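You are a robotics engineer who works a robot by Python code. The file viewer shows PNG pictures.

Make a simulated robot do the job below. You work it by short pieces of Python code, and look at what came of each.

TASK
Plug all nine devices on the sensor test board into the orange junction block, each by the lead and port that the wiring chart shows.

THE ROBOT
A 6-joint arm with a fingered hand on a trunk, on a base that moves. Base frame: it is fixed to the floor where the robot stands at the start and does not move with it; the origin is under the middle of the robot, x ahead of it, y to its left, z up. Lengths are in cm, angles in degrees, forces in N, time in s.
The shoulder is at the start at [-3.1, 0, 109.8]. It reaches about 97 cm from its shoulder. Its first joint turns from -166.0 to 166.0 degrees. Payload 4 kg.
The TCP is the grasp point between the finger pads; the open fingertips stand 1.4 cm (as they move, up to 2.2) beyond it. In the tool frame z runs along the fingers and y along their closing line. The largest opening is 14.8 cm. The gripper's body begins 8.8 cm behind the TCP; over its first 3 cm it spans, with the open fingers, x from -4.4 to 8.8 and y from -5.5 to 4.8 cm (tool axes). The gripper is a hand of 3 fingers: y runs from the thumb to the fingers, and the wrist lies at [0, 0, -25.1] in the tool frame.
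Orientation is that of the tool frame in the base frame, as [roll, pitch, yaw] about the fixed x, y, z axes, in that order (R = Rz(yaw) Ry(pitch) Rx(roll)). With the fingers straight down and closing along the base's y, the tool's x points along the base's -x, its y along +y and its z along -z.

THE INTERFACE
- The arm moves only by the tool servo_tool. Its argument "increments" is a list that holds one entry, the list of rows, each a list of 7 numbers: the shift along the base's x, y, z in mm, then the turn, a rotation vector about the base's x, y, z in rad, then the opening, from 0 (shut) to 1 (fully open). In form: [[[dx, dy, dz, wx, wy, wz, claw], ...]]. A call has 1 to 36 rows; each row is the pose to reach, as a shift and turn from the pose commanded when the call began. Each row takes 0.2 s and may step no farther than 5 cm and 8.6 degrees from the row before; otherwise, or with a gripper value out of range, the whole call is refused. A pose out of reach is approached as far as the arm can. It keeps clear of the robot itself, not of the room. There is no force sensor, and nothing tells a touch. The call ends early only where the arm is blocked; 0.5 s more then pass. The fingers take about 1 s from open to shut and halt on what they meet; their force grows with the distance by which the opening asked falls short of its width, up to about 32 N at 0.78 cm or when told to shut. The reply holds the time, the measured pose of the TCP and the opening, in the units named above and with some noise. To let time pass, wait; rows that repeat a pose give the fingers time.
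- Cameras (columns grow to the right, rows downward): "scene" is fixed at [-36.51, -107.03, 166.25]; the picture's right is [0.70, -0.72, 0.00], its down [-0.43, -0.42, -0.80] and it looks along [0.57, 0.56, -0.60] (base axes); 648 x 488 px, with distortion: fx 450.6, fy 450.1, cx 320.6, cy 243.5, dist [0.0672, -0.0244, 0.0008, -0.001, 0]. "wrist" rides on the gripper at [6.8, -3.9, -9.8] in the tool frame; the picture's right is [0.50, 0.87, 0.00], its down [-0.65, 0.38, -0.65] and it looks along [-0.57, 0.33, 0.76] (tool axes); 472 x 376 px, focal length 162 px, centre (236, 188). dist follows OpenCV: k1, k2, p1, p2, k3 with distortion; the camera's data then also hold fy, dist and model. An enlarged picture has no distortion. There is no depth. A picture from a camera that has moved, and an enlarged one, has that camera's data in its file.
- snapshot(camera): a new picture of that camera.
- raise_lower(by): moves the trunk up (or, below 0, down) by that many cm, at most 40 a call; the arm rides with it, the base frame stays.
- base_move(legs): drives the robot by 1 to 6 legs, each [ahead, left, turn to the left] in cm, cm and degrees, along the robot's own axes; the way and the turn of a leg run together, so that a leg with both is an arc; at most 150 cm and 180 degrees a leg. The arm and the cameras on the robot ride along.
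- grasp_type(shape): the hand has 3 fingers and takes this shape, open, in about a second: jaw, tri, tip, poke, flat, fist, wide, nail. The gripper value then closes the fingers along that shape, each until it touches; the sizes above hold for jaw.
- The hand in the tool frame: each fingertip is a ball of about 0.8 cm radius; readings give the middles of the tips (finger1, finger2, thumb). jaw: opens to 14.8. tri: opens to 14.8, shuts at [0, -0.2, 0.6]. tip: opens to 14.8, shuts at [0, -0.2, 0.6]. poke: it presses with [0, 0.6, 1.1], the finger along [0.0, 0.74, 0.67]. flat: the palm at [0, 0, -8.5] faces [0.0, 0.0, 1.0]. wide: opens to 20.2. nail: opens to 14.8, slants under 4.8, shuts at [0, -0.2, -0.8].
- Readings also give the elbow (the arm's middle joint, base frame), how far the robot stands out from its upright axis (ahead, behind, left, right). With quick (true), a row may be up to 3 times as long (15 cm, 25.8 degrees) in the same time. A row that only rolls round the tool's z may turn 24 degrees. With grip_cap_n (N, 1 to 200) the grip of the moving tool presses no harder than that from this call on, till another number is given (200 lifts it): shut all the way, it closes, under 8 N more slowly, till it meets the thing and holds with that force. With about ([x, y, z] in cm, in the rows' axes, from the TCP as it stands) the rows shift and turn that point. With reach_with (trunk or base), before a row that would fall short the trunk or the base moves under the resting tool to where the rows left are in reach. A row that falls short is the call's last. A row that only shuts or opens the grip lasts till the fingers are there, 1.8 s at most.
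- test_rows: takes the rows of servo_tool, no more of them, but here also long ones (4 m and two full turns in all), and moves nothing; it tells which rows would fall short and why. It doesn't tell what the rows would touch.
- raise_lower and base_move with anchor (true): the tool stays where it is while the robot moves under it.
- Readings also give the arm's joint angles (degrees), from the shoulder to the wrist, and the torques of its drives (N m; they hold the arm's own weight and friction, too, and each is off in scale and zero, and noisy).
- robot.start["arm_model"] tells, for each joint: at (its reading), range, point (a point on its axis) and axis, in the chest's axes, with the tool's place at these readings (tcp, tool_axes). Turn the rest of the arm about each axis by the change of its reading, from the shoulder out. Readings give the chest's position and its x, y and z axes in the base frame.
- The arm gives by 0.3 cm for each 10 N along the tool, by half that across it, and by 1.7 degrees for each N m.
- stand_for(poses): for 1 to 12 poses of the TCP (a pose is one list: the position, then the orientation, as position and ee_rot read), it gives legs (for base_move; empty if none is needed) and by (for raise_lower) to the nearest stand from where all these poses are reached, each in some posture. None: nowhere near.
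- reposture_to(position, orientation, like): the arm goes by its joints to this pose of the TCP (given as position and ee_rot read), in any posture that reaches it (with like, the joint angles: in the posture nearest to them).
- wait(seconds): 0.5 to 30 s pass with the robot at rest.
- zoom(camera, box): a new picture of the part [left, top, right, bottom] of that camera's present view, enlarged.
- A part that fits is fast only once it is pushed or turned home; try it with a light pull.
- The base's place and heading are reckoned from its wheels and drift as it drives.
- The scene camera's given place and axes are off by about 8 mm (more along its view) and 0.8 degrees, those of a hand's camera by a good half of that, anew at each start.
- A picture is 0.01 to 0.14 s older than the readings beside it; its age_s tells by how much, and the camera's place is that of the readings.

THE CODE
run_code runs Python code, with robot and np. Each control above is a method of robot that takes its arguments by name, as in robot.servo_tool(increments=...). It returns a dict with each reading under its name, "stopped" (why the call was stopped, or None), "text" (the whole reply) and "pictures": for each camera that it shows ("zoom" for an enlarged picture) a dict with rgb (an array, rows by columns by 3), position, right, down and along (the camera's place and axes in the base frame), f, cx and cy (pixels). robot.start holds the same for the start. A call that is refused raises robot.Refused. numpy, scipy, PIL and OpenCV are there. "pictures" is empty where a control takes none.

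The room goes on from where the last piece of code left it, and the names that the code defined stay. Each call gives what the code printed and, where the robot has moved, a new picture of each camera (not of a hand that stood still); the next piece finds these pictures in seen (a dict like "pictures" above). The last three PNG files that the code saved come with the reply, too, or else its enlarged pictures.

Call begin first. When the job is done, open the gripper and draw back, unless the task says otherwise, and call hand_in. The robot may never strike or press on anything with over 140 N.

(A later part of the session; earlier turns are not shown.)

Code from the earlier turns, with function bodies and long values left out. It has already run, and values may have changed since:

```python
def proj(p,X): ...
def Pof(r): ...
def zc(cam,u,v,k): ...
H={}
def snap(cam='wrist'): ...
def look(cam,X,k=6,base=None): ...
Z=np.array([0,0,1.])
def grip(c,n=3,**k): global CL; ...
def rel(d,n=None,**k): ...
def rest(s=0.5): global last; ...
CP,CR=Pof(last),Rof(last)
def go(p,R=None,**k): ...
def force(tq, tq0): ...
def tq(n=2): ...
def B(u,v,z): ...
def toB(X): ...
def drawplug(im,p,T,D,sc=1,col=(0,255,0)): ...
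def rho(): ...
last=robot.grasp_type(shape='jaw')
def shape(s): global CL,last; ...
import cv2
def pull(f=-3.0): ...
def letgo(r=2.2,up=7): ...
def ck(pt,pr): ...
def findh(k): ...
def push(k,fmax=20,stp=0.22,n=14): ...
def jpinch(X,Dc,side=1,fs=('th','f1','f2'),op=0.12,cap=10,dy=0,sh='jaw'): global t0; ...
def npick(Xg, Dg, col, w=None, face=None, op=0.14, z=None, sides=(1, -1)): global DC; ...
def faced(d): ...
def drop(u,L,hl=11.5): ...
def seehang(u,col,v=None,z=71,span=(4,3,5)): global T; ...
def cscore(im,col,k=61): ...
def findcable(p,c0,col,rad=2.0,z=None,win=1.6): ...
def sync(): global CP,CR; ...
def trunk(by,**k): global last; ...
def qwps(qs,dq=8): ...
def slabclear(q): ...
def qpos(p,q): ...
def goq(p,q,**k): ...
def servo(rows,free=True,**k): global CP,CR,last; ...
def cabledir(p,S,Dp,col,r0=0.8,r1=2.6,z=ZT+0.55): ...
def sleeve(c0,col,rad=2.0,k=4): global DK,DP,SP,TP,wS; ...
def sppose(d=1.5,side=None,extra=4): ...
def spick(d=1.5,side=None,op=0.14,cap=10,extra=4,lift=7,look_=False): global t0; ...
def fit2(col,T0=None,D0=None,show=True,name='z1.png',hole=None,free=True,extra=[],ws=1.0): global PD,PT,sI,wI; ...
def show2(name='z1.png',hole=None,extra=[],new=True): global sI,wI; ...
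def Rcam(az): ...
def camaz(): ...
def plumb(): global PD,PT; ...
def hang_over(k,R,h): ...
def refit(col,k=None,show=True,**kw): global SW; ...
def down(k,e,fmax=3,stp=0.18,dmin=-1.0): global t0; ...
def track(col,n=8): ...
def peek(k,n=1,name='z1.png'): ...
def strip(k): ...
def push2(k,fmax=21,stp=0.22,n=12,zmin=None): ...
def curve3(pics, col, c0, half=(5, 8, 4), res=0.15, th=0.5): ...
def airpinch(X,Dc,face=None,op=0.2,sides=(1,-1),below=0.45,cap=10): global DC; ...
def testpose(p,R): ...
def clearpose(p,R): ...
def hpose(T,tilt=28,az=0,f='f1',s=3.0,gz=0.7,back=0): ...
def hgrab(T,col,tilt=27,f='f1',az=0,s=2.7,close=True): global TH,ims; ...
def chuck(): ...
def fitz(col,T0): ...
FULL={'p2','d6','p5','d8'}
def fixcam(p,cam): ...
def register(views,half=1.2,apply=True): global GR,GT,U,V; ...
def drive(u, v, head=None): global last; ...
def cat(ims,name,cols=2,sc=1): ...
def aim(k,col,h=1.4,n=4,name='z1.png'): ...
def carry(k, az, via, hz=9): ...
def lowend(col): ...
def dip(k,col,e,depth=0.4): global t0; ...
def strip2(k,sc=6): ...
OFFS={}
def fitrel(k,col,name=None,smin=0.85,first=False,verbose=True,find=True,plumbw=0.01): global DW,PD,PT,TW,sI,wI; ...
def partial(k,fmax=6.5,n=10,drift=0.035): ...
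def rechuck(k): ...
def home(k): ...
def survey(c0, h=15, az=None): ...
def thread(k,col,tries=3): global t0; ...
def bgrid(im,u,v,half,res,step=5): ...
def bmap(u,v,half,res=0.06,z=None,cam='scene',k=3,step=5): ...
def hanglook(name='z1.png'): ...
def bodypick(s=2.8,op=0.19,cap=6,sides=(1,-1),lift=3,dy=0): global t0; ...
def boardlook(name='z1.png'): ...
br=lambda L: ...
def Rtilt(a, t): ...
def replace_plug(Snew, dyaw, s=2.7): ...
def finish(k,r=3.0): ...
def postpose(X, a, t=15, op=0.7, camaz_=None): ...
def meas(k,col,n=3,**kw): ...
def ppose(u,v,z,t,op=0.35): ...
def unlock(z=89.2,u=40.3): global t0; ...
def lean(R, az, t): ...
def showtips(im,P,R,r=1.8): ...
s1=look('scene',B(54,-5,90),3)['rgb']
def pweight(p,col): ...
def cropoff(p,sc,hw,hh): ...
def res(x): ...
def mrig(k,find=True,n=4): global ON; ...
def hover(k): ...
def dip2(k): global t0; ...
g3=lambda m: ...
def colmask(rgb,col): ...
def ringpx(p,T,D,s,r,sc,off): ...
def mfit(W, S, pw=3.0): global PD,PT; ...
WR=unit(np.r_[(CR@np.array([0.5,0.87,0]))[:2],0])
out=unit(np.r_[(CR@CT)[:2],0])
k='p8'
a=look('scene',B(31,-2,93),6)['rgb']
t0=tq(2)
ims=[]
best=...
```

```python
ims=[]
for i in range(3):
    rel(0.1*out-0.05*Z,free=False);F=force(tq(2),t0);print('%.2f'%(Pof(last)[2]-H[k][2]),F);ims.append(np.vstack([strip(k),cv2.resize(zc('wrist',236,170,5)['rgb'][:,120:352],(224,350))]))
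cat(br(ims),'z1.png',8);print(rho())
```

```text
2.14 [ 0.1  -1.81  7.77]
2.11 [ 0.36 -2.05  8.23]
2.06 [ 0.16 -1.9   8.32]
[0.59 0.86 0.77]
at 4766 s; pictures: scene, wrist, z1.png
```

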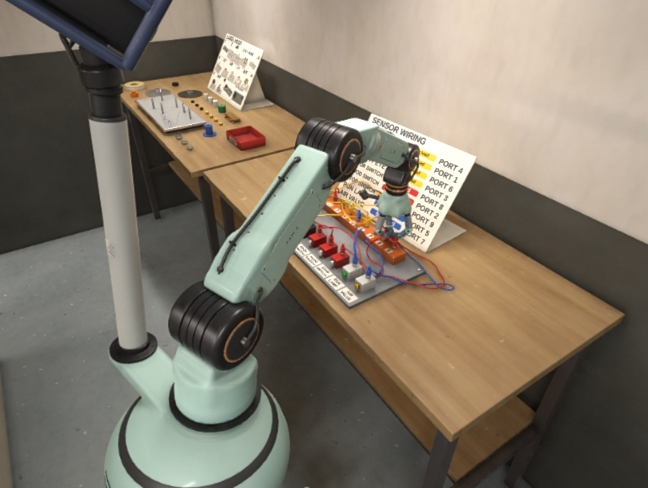

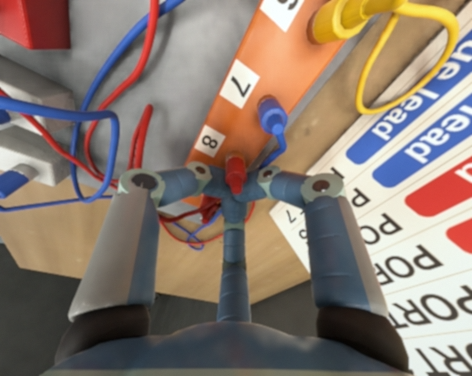

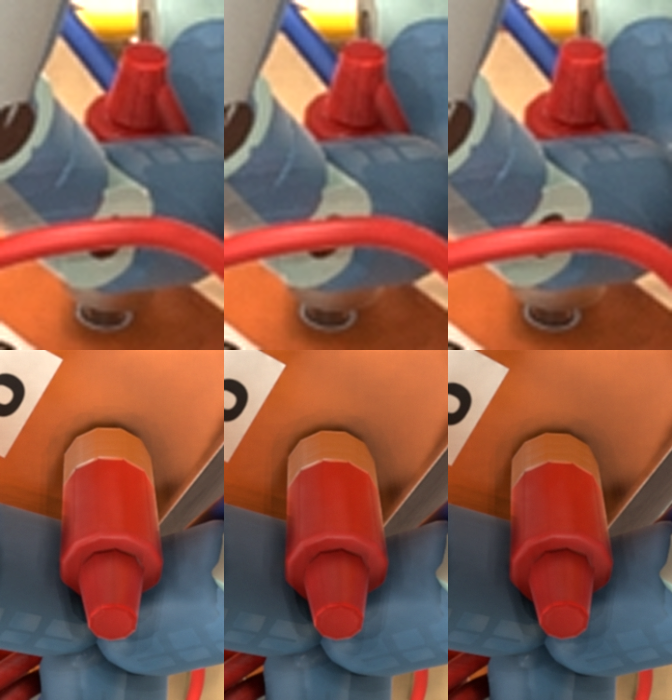

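```python
ims=[]
for i in range(3):
    rel(0.01*out-0.02*WR-0.13*Z,free=False);F=force(tq(2),t0);print('%.2f'%(Pof(last)[2]-H[k][2]),F);ims.append(np.vstack([strip(k),cv2.resize(zc('wrist',236,170,5)['rgb'][:,120:352],(224,350))]))
    if F[2]>11.5: break
cat(br(ims),'z1.png',8);print(rho());cat([look('scene',B(31,0,93),6)['rgb'],zc('wrist',236,190,2.5)['rgb']],'z2.png',2,1.6)
```

```text
2.05 [-0.19 -2.63  9.87]
1.93 [ 0.14 -2.43 10.07]
1.81 [ 0.12 -3.01 11.22]
[0.55 0.86 0.7 ]
at 4769 s; pictures: scene, wrist, z1.png, z2.png
```

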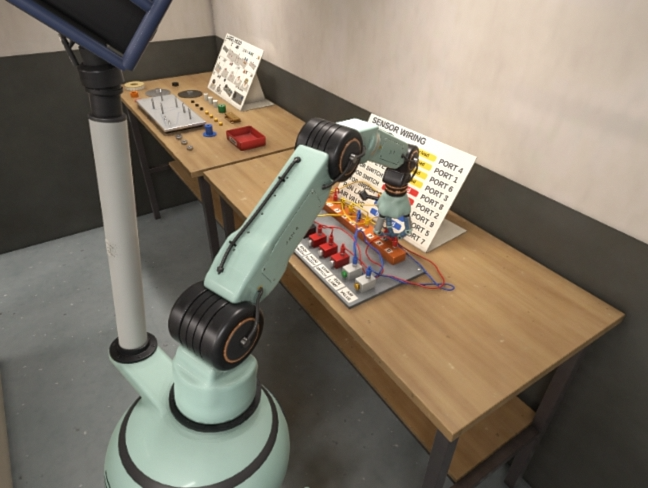

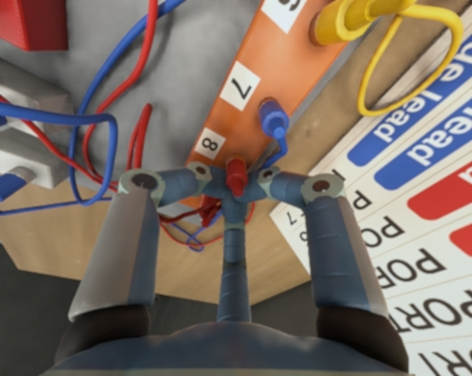

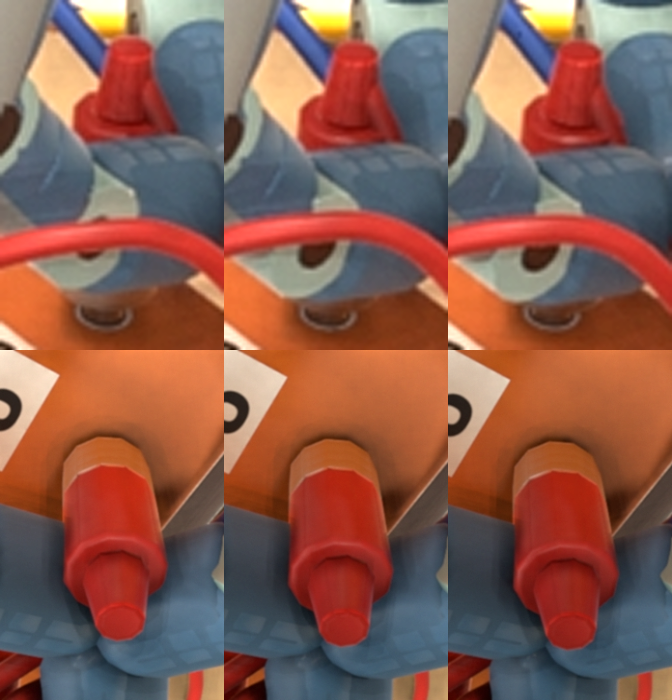

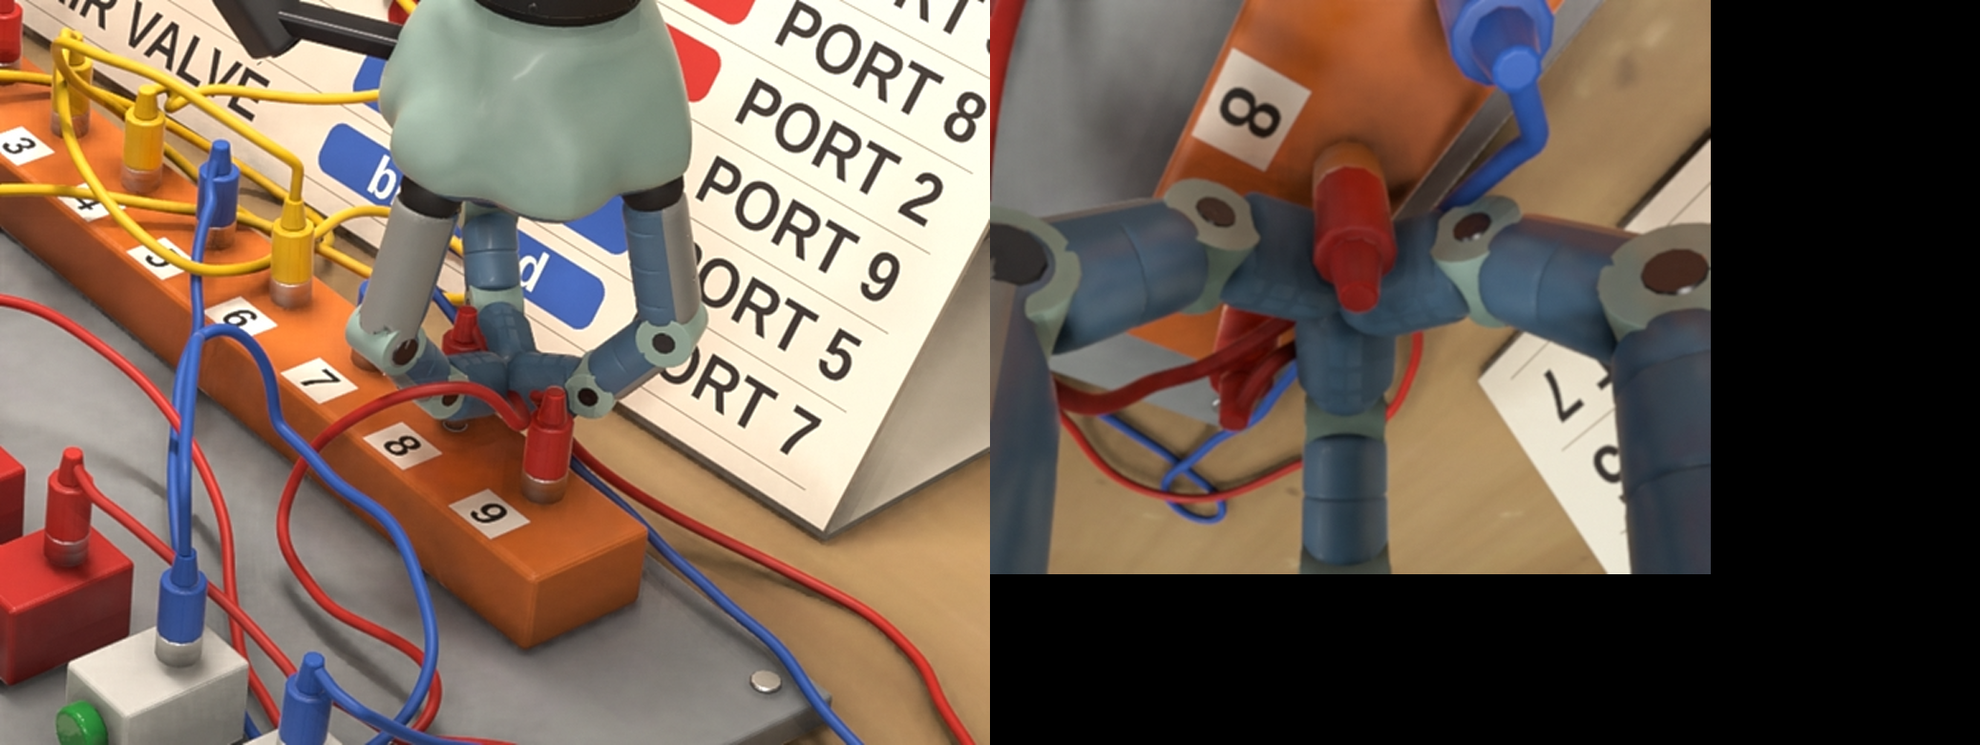

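```python
ims=[]
for i in range(4):
    rel(-0.05*out+0.04*WR+0.38*Z,n=2,free=False);F=force(tq(2),t0);print('%.2f'%(Pof(last)[2]-H[k][2]),F);ims.append(np.vstack([strip(k),cv2.resize(zc('wrist',236,170,5)['rgb'][:,120:352],(224,350))]))
    if F[2]<1.5: break
cat(br(ims),'z1.png',8);print(rho());cat([look('scene',B(31,0,93),6)['rgb'],zc('wrist',236,190,2.5)['rgb']],'z2.png',2,1.6)
```

```text
1.94 [-0.22 -1.57  5.27]
2.12 [-0.67 -1.33  0.82]
[0.65 0.95 0.84]
at 4772 s; pictures: scene, wrist, z1.png, z2.png
```

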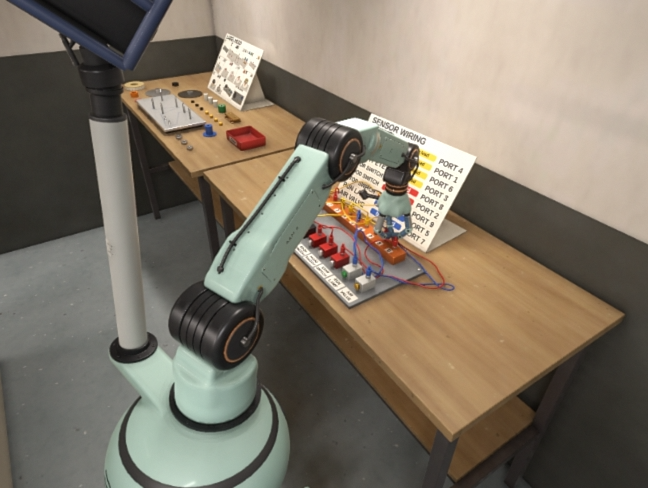

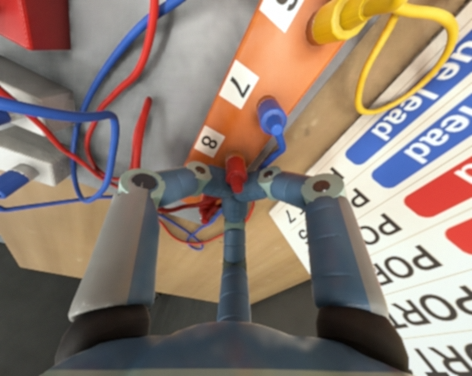

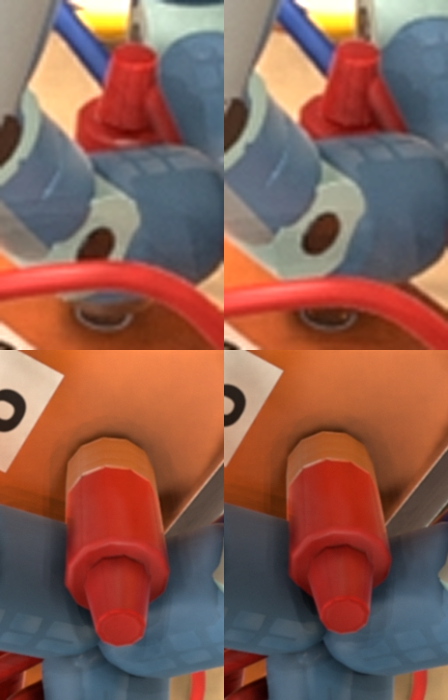

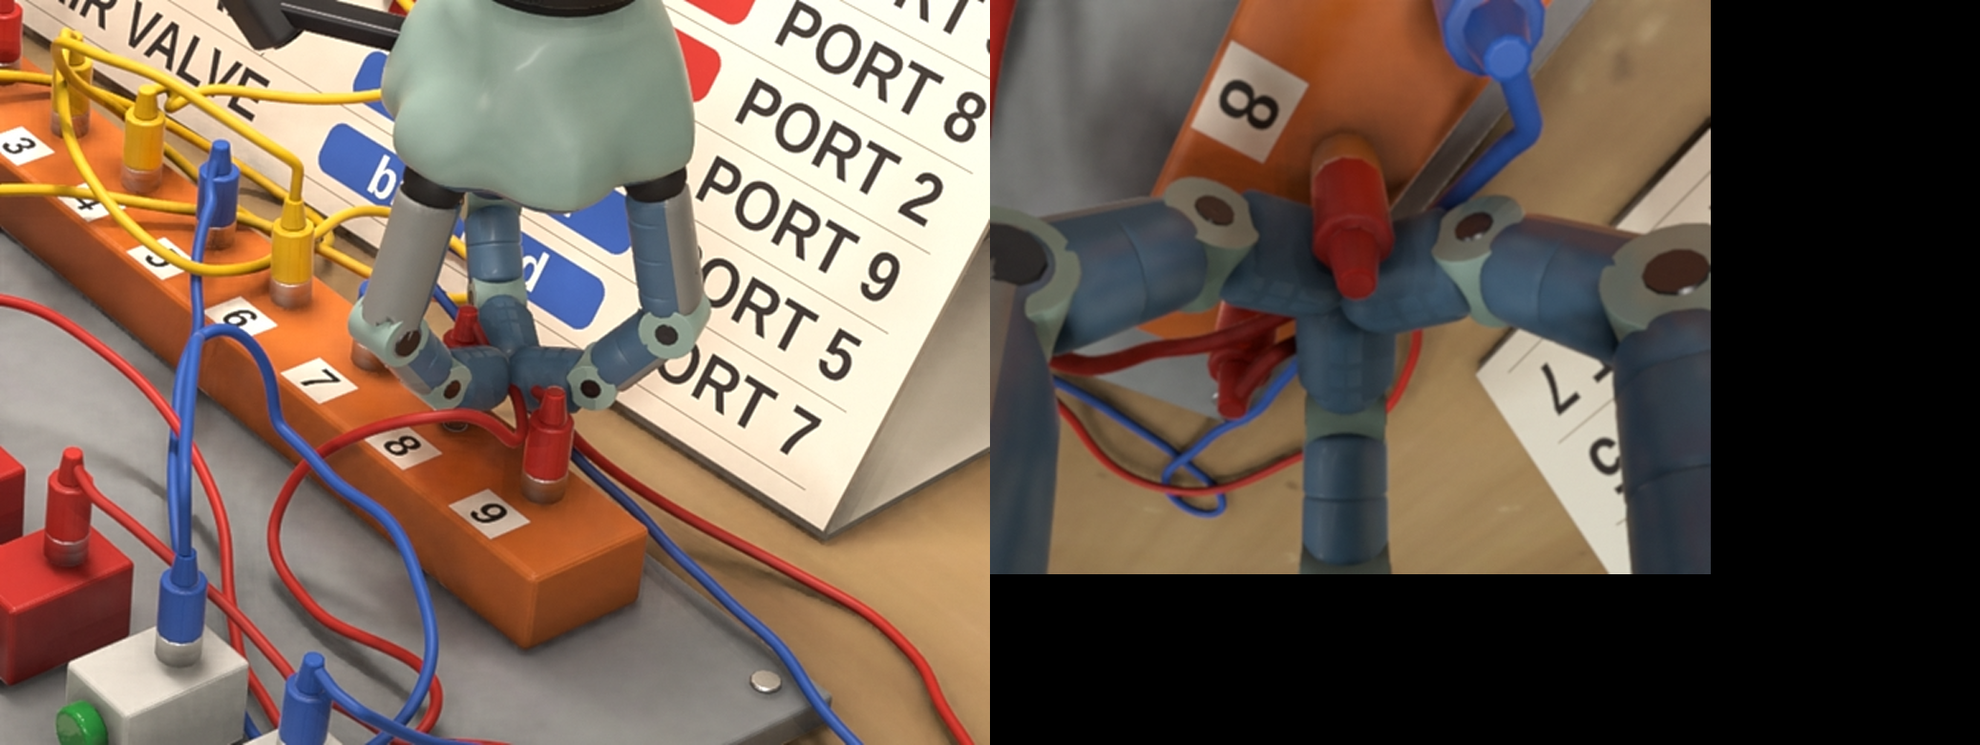

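```python
rel(-0.08*out,free=False);grip(0.06,n=2);grip(0.11,n=2);grip(0.165,n=2);rest()
cat([look('scene',B(30,0,93),6)['rgb'][100:400,150:500],zc('wrist',236,185,4)['rgb']],'z1.png',2,1.8)
```

```text
at 4776 s; pictures: scene, wrist, z1.png
```

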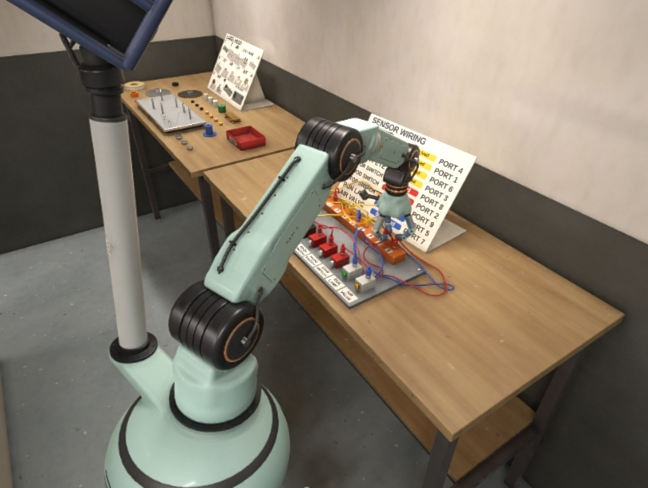

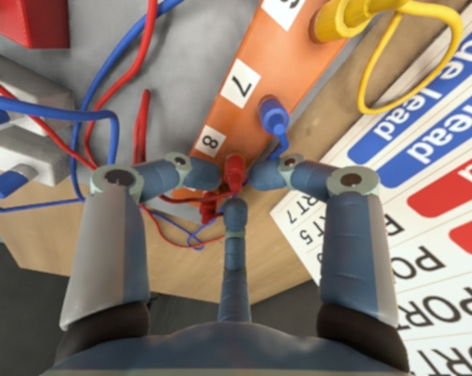

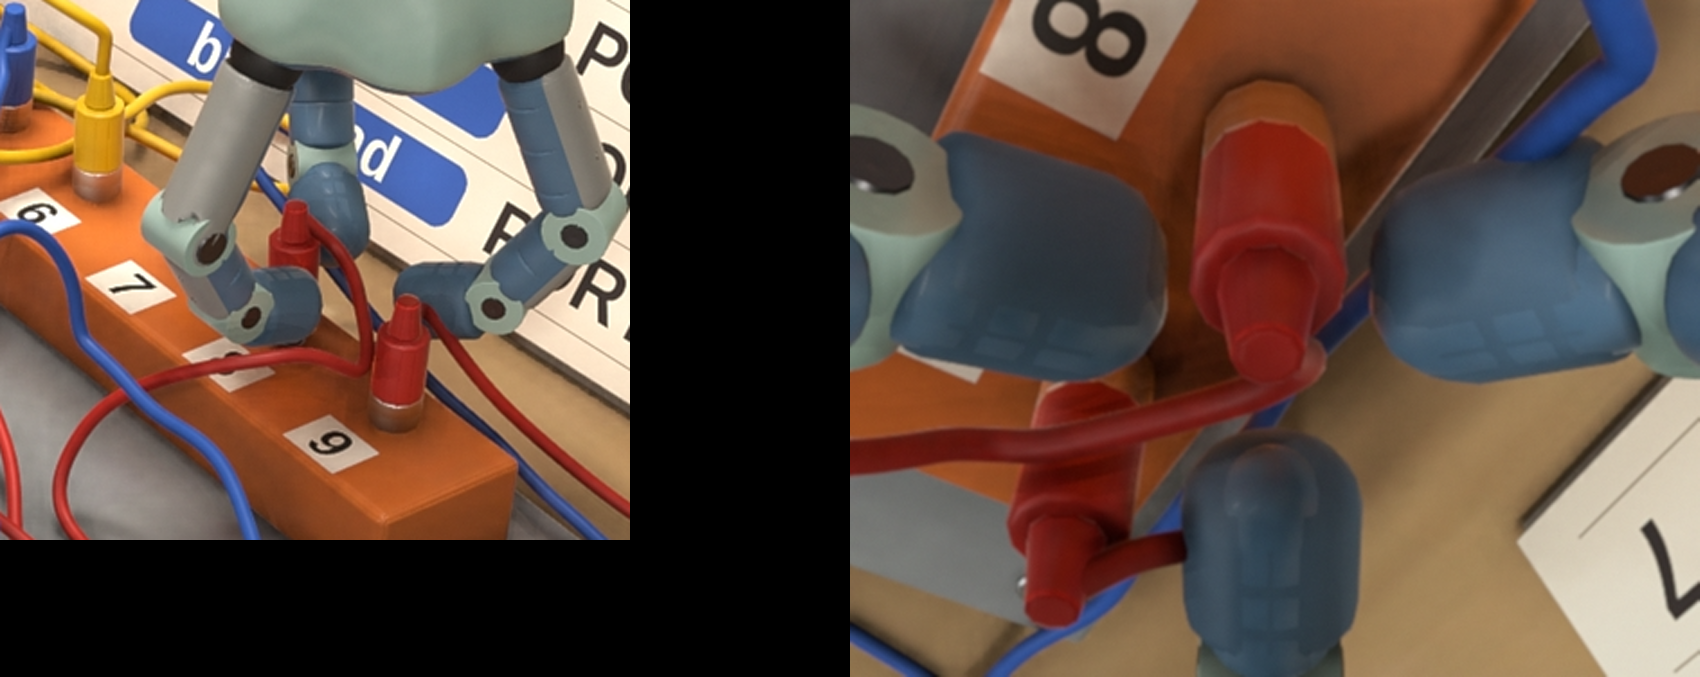

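```python
o=np.mean(OFFS[(k,'w')],0);Pc=H[k]+o+3.35*Z
go(np.r_[CP[:2],Pc[2]],step=0.3,free=False);go(Pc,step=0.3,free=False);rest();e=Pc-Pof(last);print(e)
w=zc('wrist',236,185,4)['rgb'];cat(br([cv2.resize(w[:,70:402],(309,350)),strip(k)]),'z1.png',2,1.5)
```

```text
[-0.19  0.17 -0.04]
at 4780 s; pictures: scene, wrist, z1.png
```

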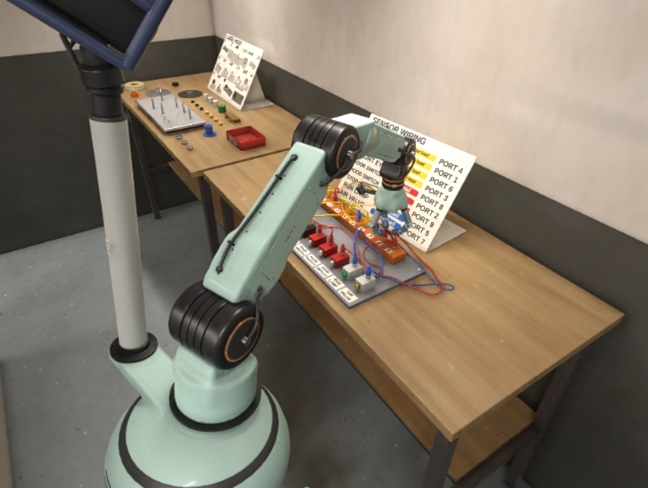

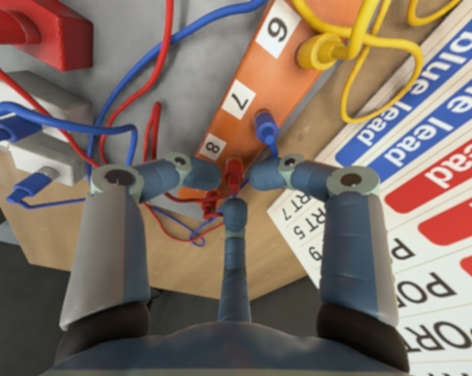

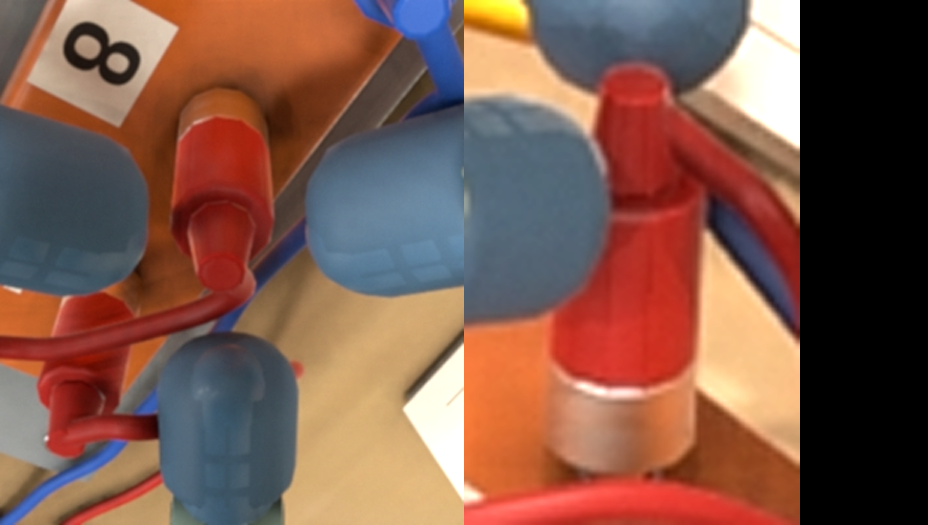

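```python
rel(0.14*out-0.05*WR,n=2,free=False);rest();w=zc('wrist',236,185,4)['rgb'];cat(br([cv2.resize(w[:,70:402],(309,350)),strip(k)]),'z1.png',2,1.5)
```

```text
at 4781 s; pictures: scene, wrist, z1.png
```

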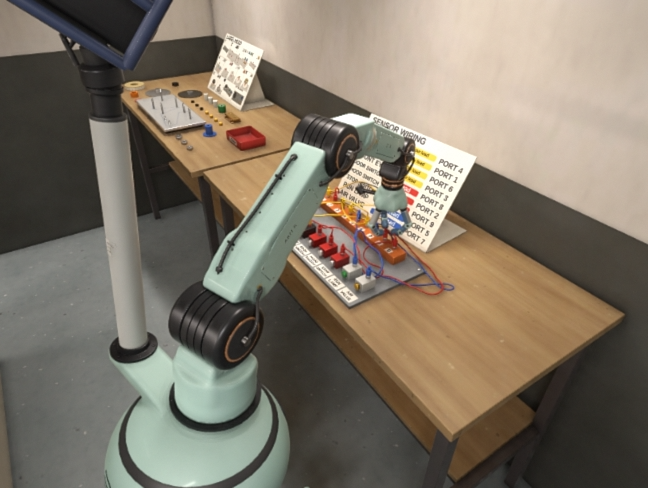

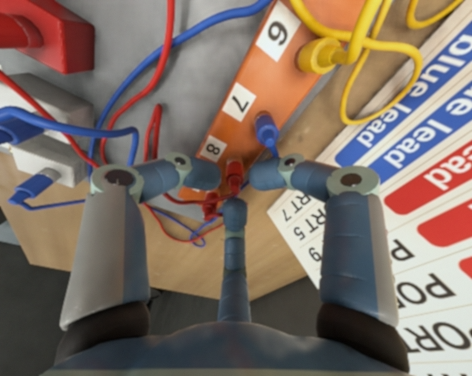

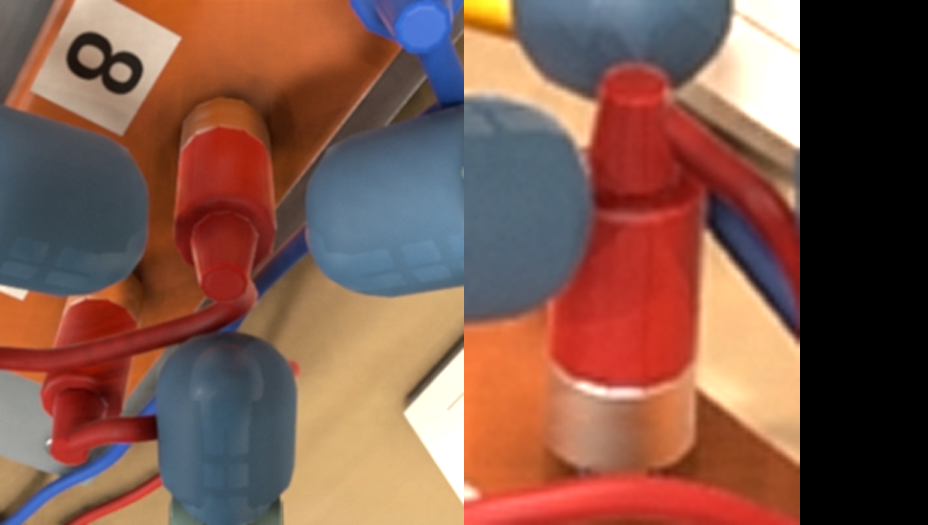

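```python
print(finish(k,2.4))
```

```text
chuck [1.16 0.56 1.21]
push2 3.35/6.6 3.33/10.4 3.31/14.4 3.29/18.0 3.27/20.4 3.23/24.1 [-1.05 -0.16 24.1 ] [1.15 0.58 1.21]
False
at 4790 s; pictures: scene, wrist, z1.png
```

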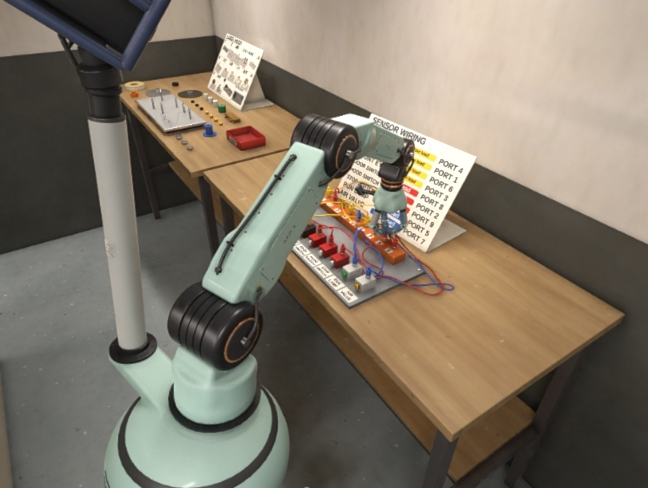

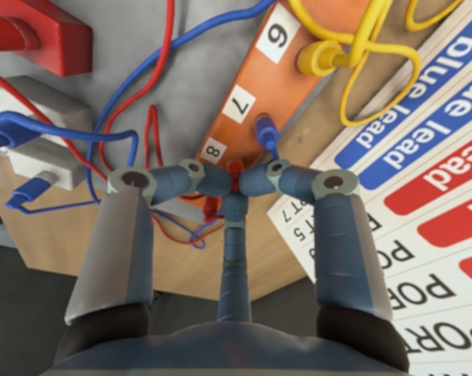

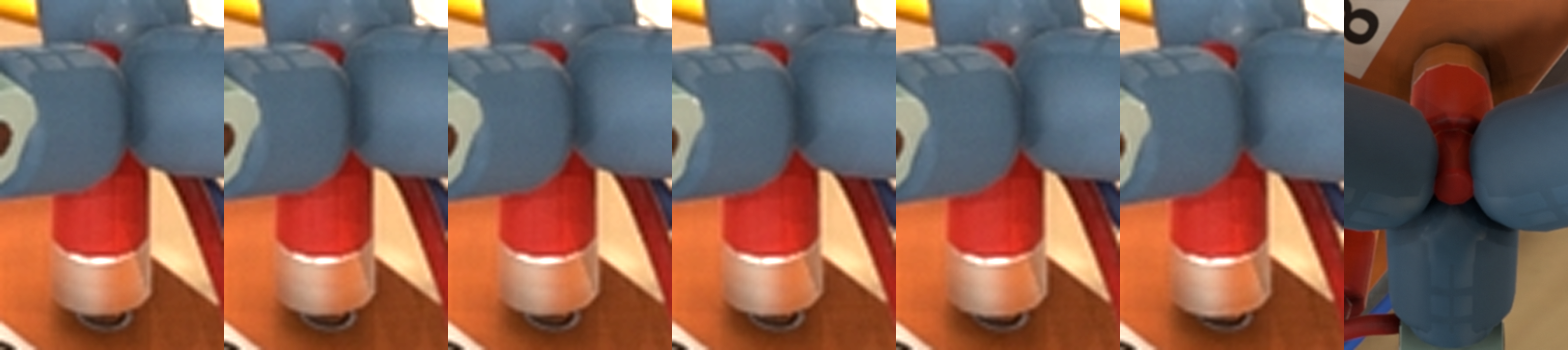

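```python
rel([0,0,0.55],n=2,free=False);print(force(tq(2),t0));ims=[]
for i in range(3):
    rel(-0.14*out,free=False);F=force(tq(2),t0);print('%.2f'%(Pof(last)[2]-H[k][2]),F,rho());ims.append(np.vstack([strip(k),cv2.resize(zc('wrist',236,180,5)['rgb'][:,120:352],(224,350))]))
cat(br(ims),'z1.png',8)
```

```text
[-0.18 -0.27 12.04]
3.25 [-1.13  0.57 14.48] [1.15 0.6  1.21]
2.98 [-0.92  1.04 10.23] [1.15 0.6  1.21]
2.77 [0.45 0.66 8.19] [1.15 0.57 1.07]
at 4794 s; pictures: scene, wrist, z1.png
```

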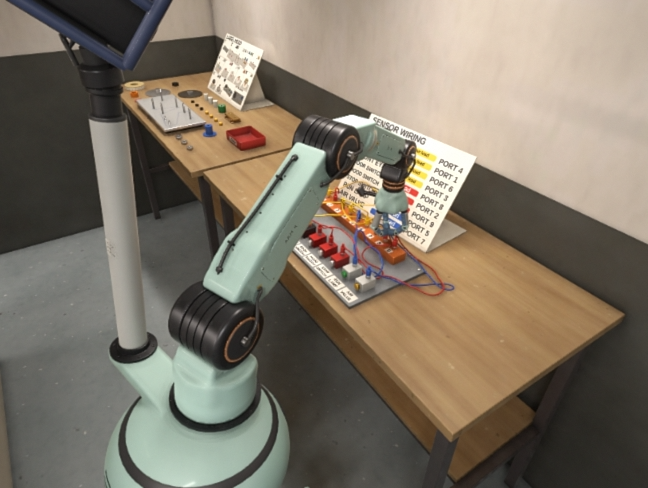

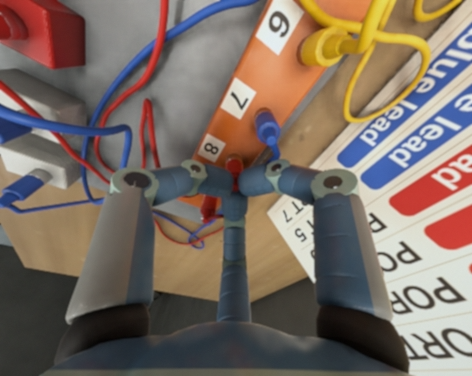

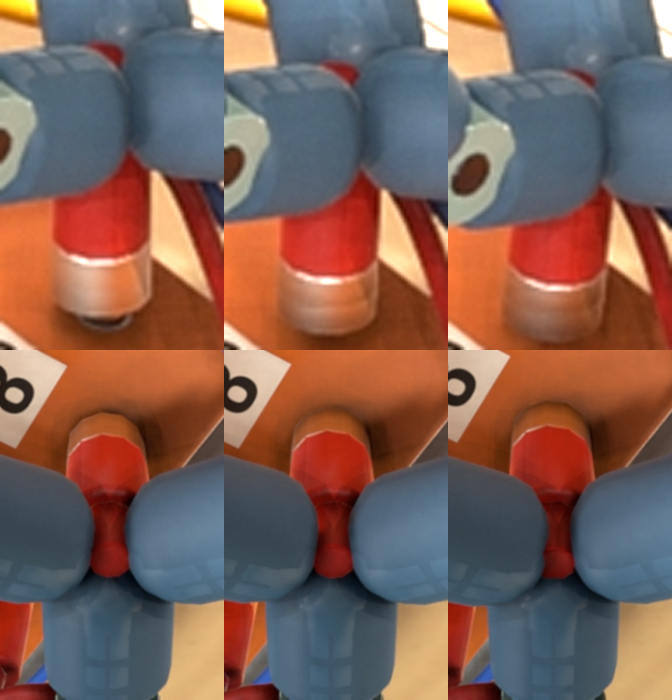

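```python
ims,z,F=push2(k,zmin=2.0);cat(br(ims)+[cv2.resize(zc('wrist',236,185,5)['rgb'][:,120:352],(224,350))],'z1.png',8)
if F[2]>18 and z<2.95 and pull():
    letgo(2.4,8);FULL.add(k);print('DONE',k,force(tq(2),t0))
```

```text
push2 2.75/10.4 2.73/15.0 2.76/17.8 2.72/22.4 [ 0.87 -0.46 22.43] [1.16 0.51 1.02]
pull 92.74/14.1 92.77/8.2 92.85/2.4 92.87/-0.0 92.90/-2.1 92.93/-5.5 FAST
DONE p8 [-0.03  0.24  0.59]
at 4807 s; pictures: scene, wrist, z1.png
```

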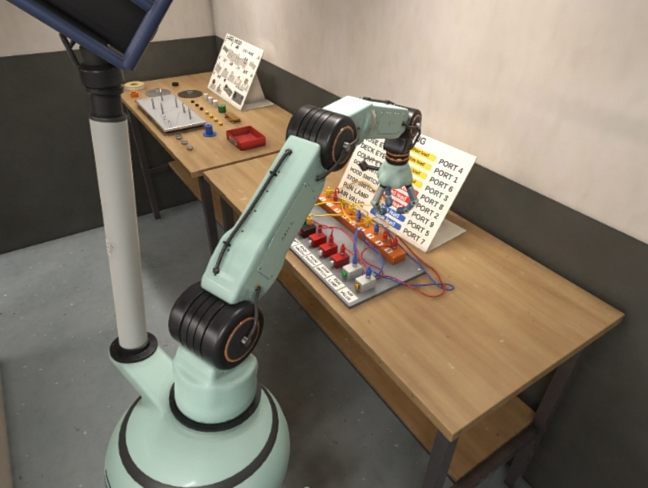

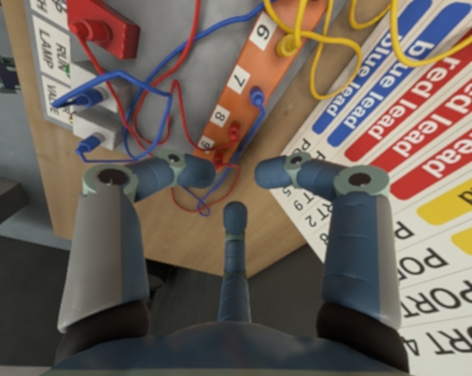

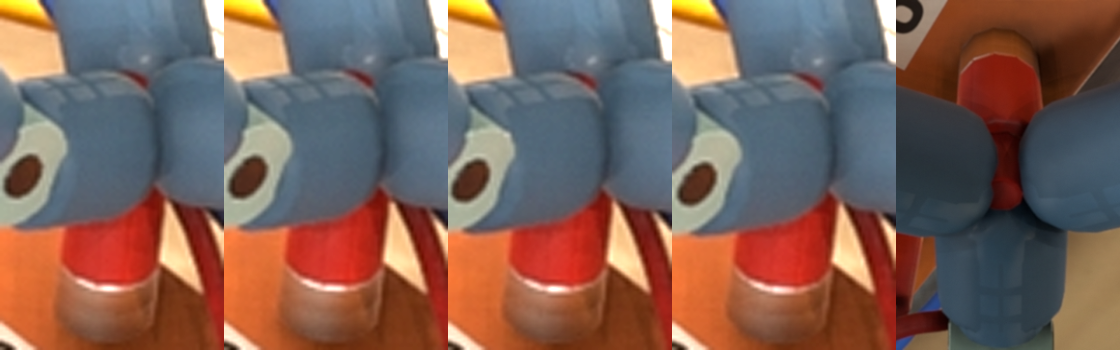

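```python
go(B(29,-3,114),step=1.5);go(B(17,-12,118),Rcam(150),step=2);rest()
def seatsheet(keys,name):
    ims=[]
    for kk in keys:
        s=look('scene',H[kk]+1.5*Z,6);sc=4;im=cv2.resize(s['rgb'],None,fx=sc,fy=sc,interpolation=cv2.INTER_CUBIC);raw=im.copy();drawplug(im,s,H[kk]-1.0*Z,-Z,sc)
        u,v=(proj(s,H[kk]+1.7*Z)*sc).astype(int);a=np.vstack([x[v-180:v+180,u-100:u+100] for x in (raw,im)]).copy();cv2.putText(a,kk,(4,24),0,0.8,(255,255,255),2);ims.append(a)
    cat(ims,name,9,1.0)
seatsheet(['p%d'%i for i in range(1,10)],'z1.png');seatsheet(['d%d'%i for i in range(1,10)],'z2.png')
cat([look('scene',B(18,0,97),2.6)['rgb']],'z3.png',1,2.2)
```

```text
at 4812 s; pictures: scene, wrist, z1.png, z2.png, z3.png
```

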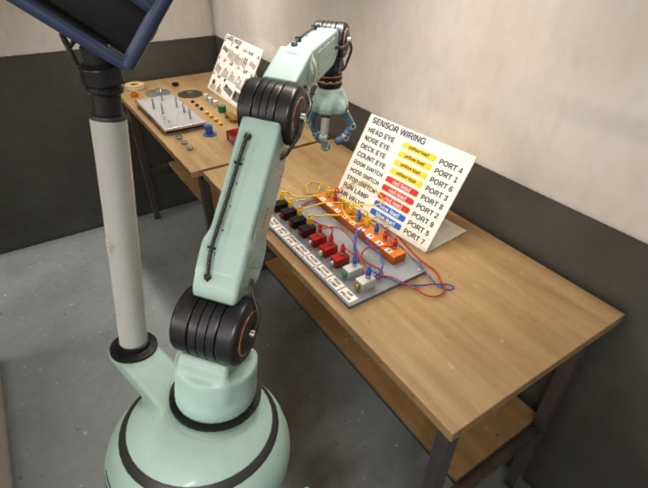

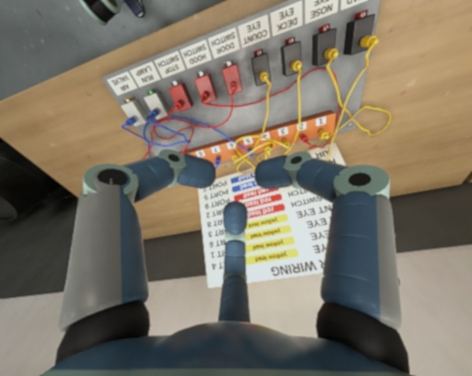

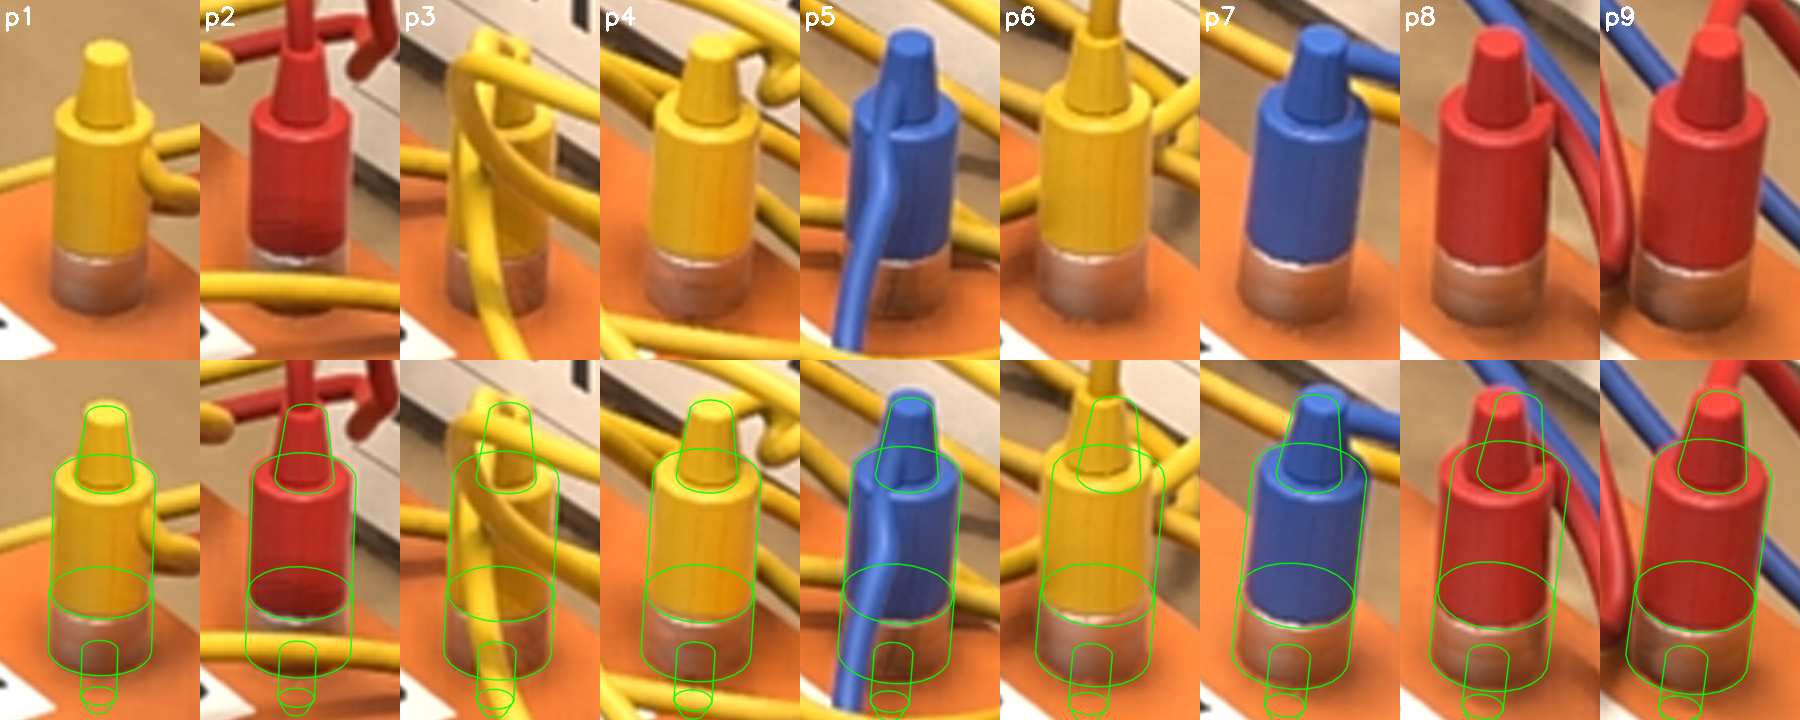

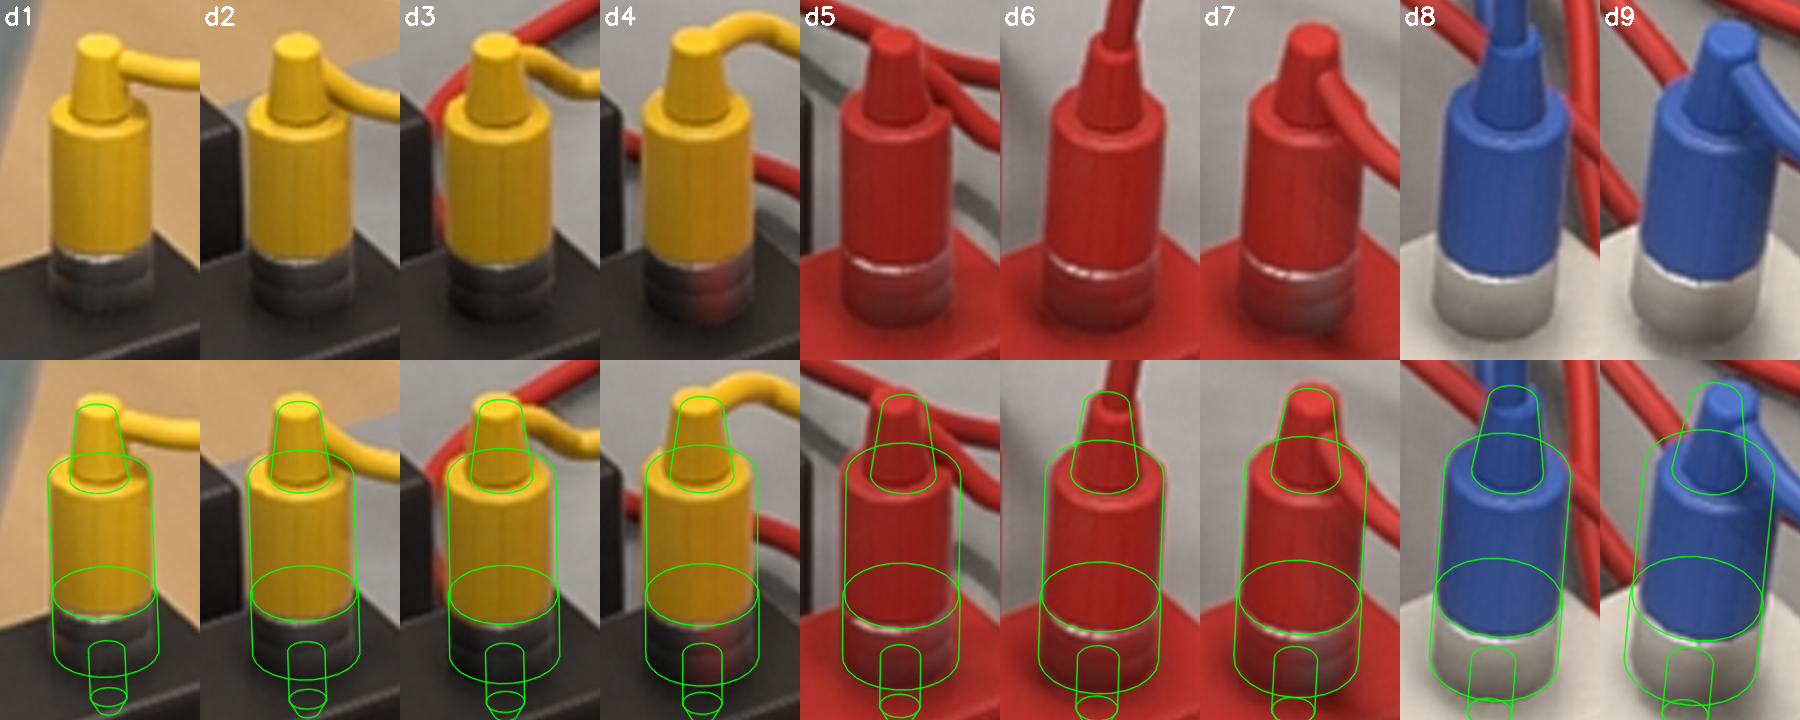

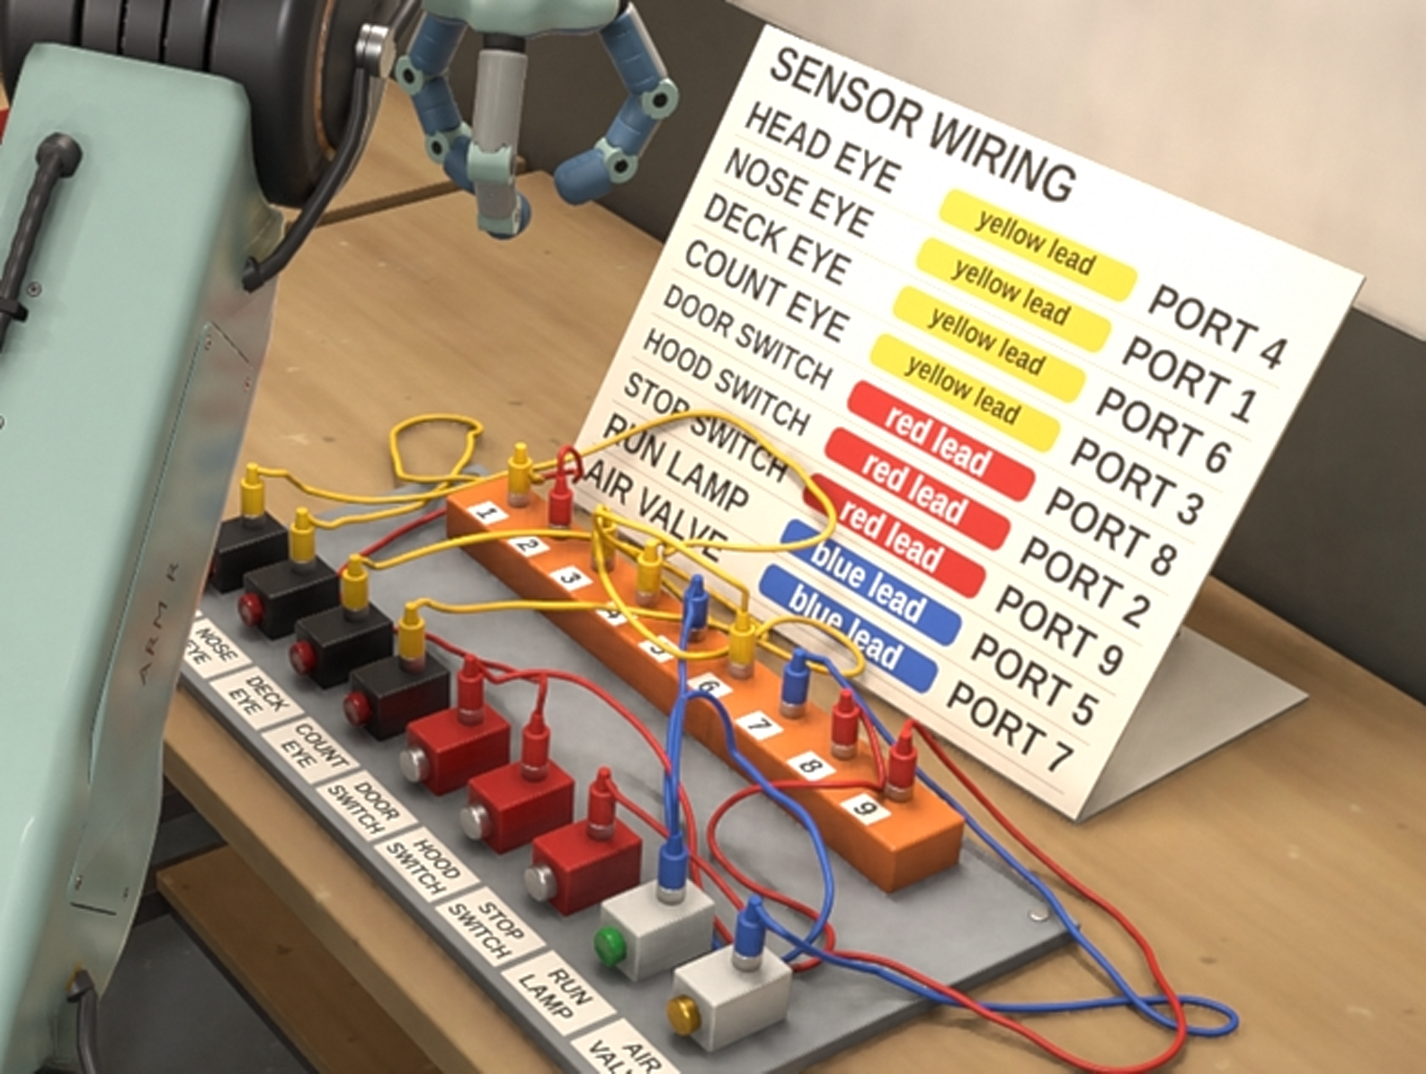

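```python
survey(B(15,-6,0),32);a=bmap(17,-3,28,0.045,z=90,cam='wrist');cat([a],'z1.png',1,1.0)
go(B(35,-16,120),step=2.5);go(B(56,-16,118),step=2.5);shape('jaw');grip(1.0,n=4);rest(1)
s1=snap('scene')['rgb'];s0=robot.start['pictures']['scene']['rgb'];cat([s0,s1],'z2.png',2,1.5);print(toB(CP),last['grip_width'],sorted(FULL))
```

```text
Traceback (most recent call last):
  File "code425", line 1, in <module>
    survey(B(15,-6,0),32);a=bmap(17,-3,28,0.045,z=90,cam='wrist');cat([a],'z1.png',1,1.0)
    ~~~~~~^^^^^^^^^^^^^^^
  File "code203", line 4, in survey
    jgo(P,R,claw=1.0 if last['shape']=='jaw' else 0.6);rest()
    ~~~^^^^^^^^^^^^^^^^^^^^^^^^^^^^^^^^^^^^^^^^^^^^^^^
  File "code16", line 19, in jgo
    def jgo(p,R,**k): return move(jwps(np.array(p,float),R),**k)
                                  ~~~~^^^^^^^^^^^^^^^^^^^^^
  File "code16", line 16, in jwps
    assert q1 is not None,'no ik'
           ^^^^^^^^^^^^^^
AssertionError: no ik
at 4812 s; pictures: none, as the robot has not moved
```

```python
Rv=Rcam(170);go(B(17,-8,116),Rv,step=2);grip(0.6,n=2);rest();a=bmap(17,-3,28,0.045,z=90,cam='wrist');cat([a],'z1.png',1,1.0)
go(B(35,-16,117),step=2.5);go(B(58,-18,116),step=2.5);shape('jaw');grip(1.0,n=4);rest(1)
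s1=snap('scene')['rgb'];s0=robot.start['pictures']['scene']['rgb'];cat([s0,s1],'z2.png',2,1.5);print(toB(CP),last['grip_width'],sorted(FULL))
```

```text
[ 58.   -17.99 115.98] 14.76 ['d1', 'd2', 'd3', 'd4', 'd5', 'd6', 'd7', 'd8', 'd9', 'p1', 'p2', 'p3', 'p4', 'p5', 'p6', 'p7', 'p8', 'p9']
at 4822 s; pictures: scene, wrist, z1.png, z2.png
```

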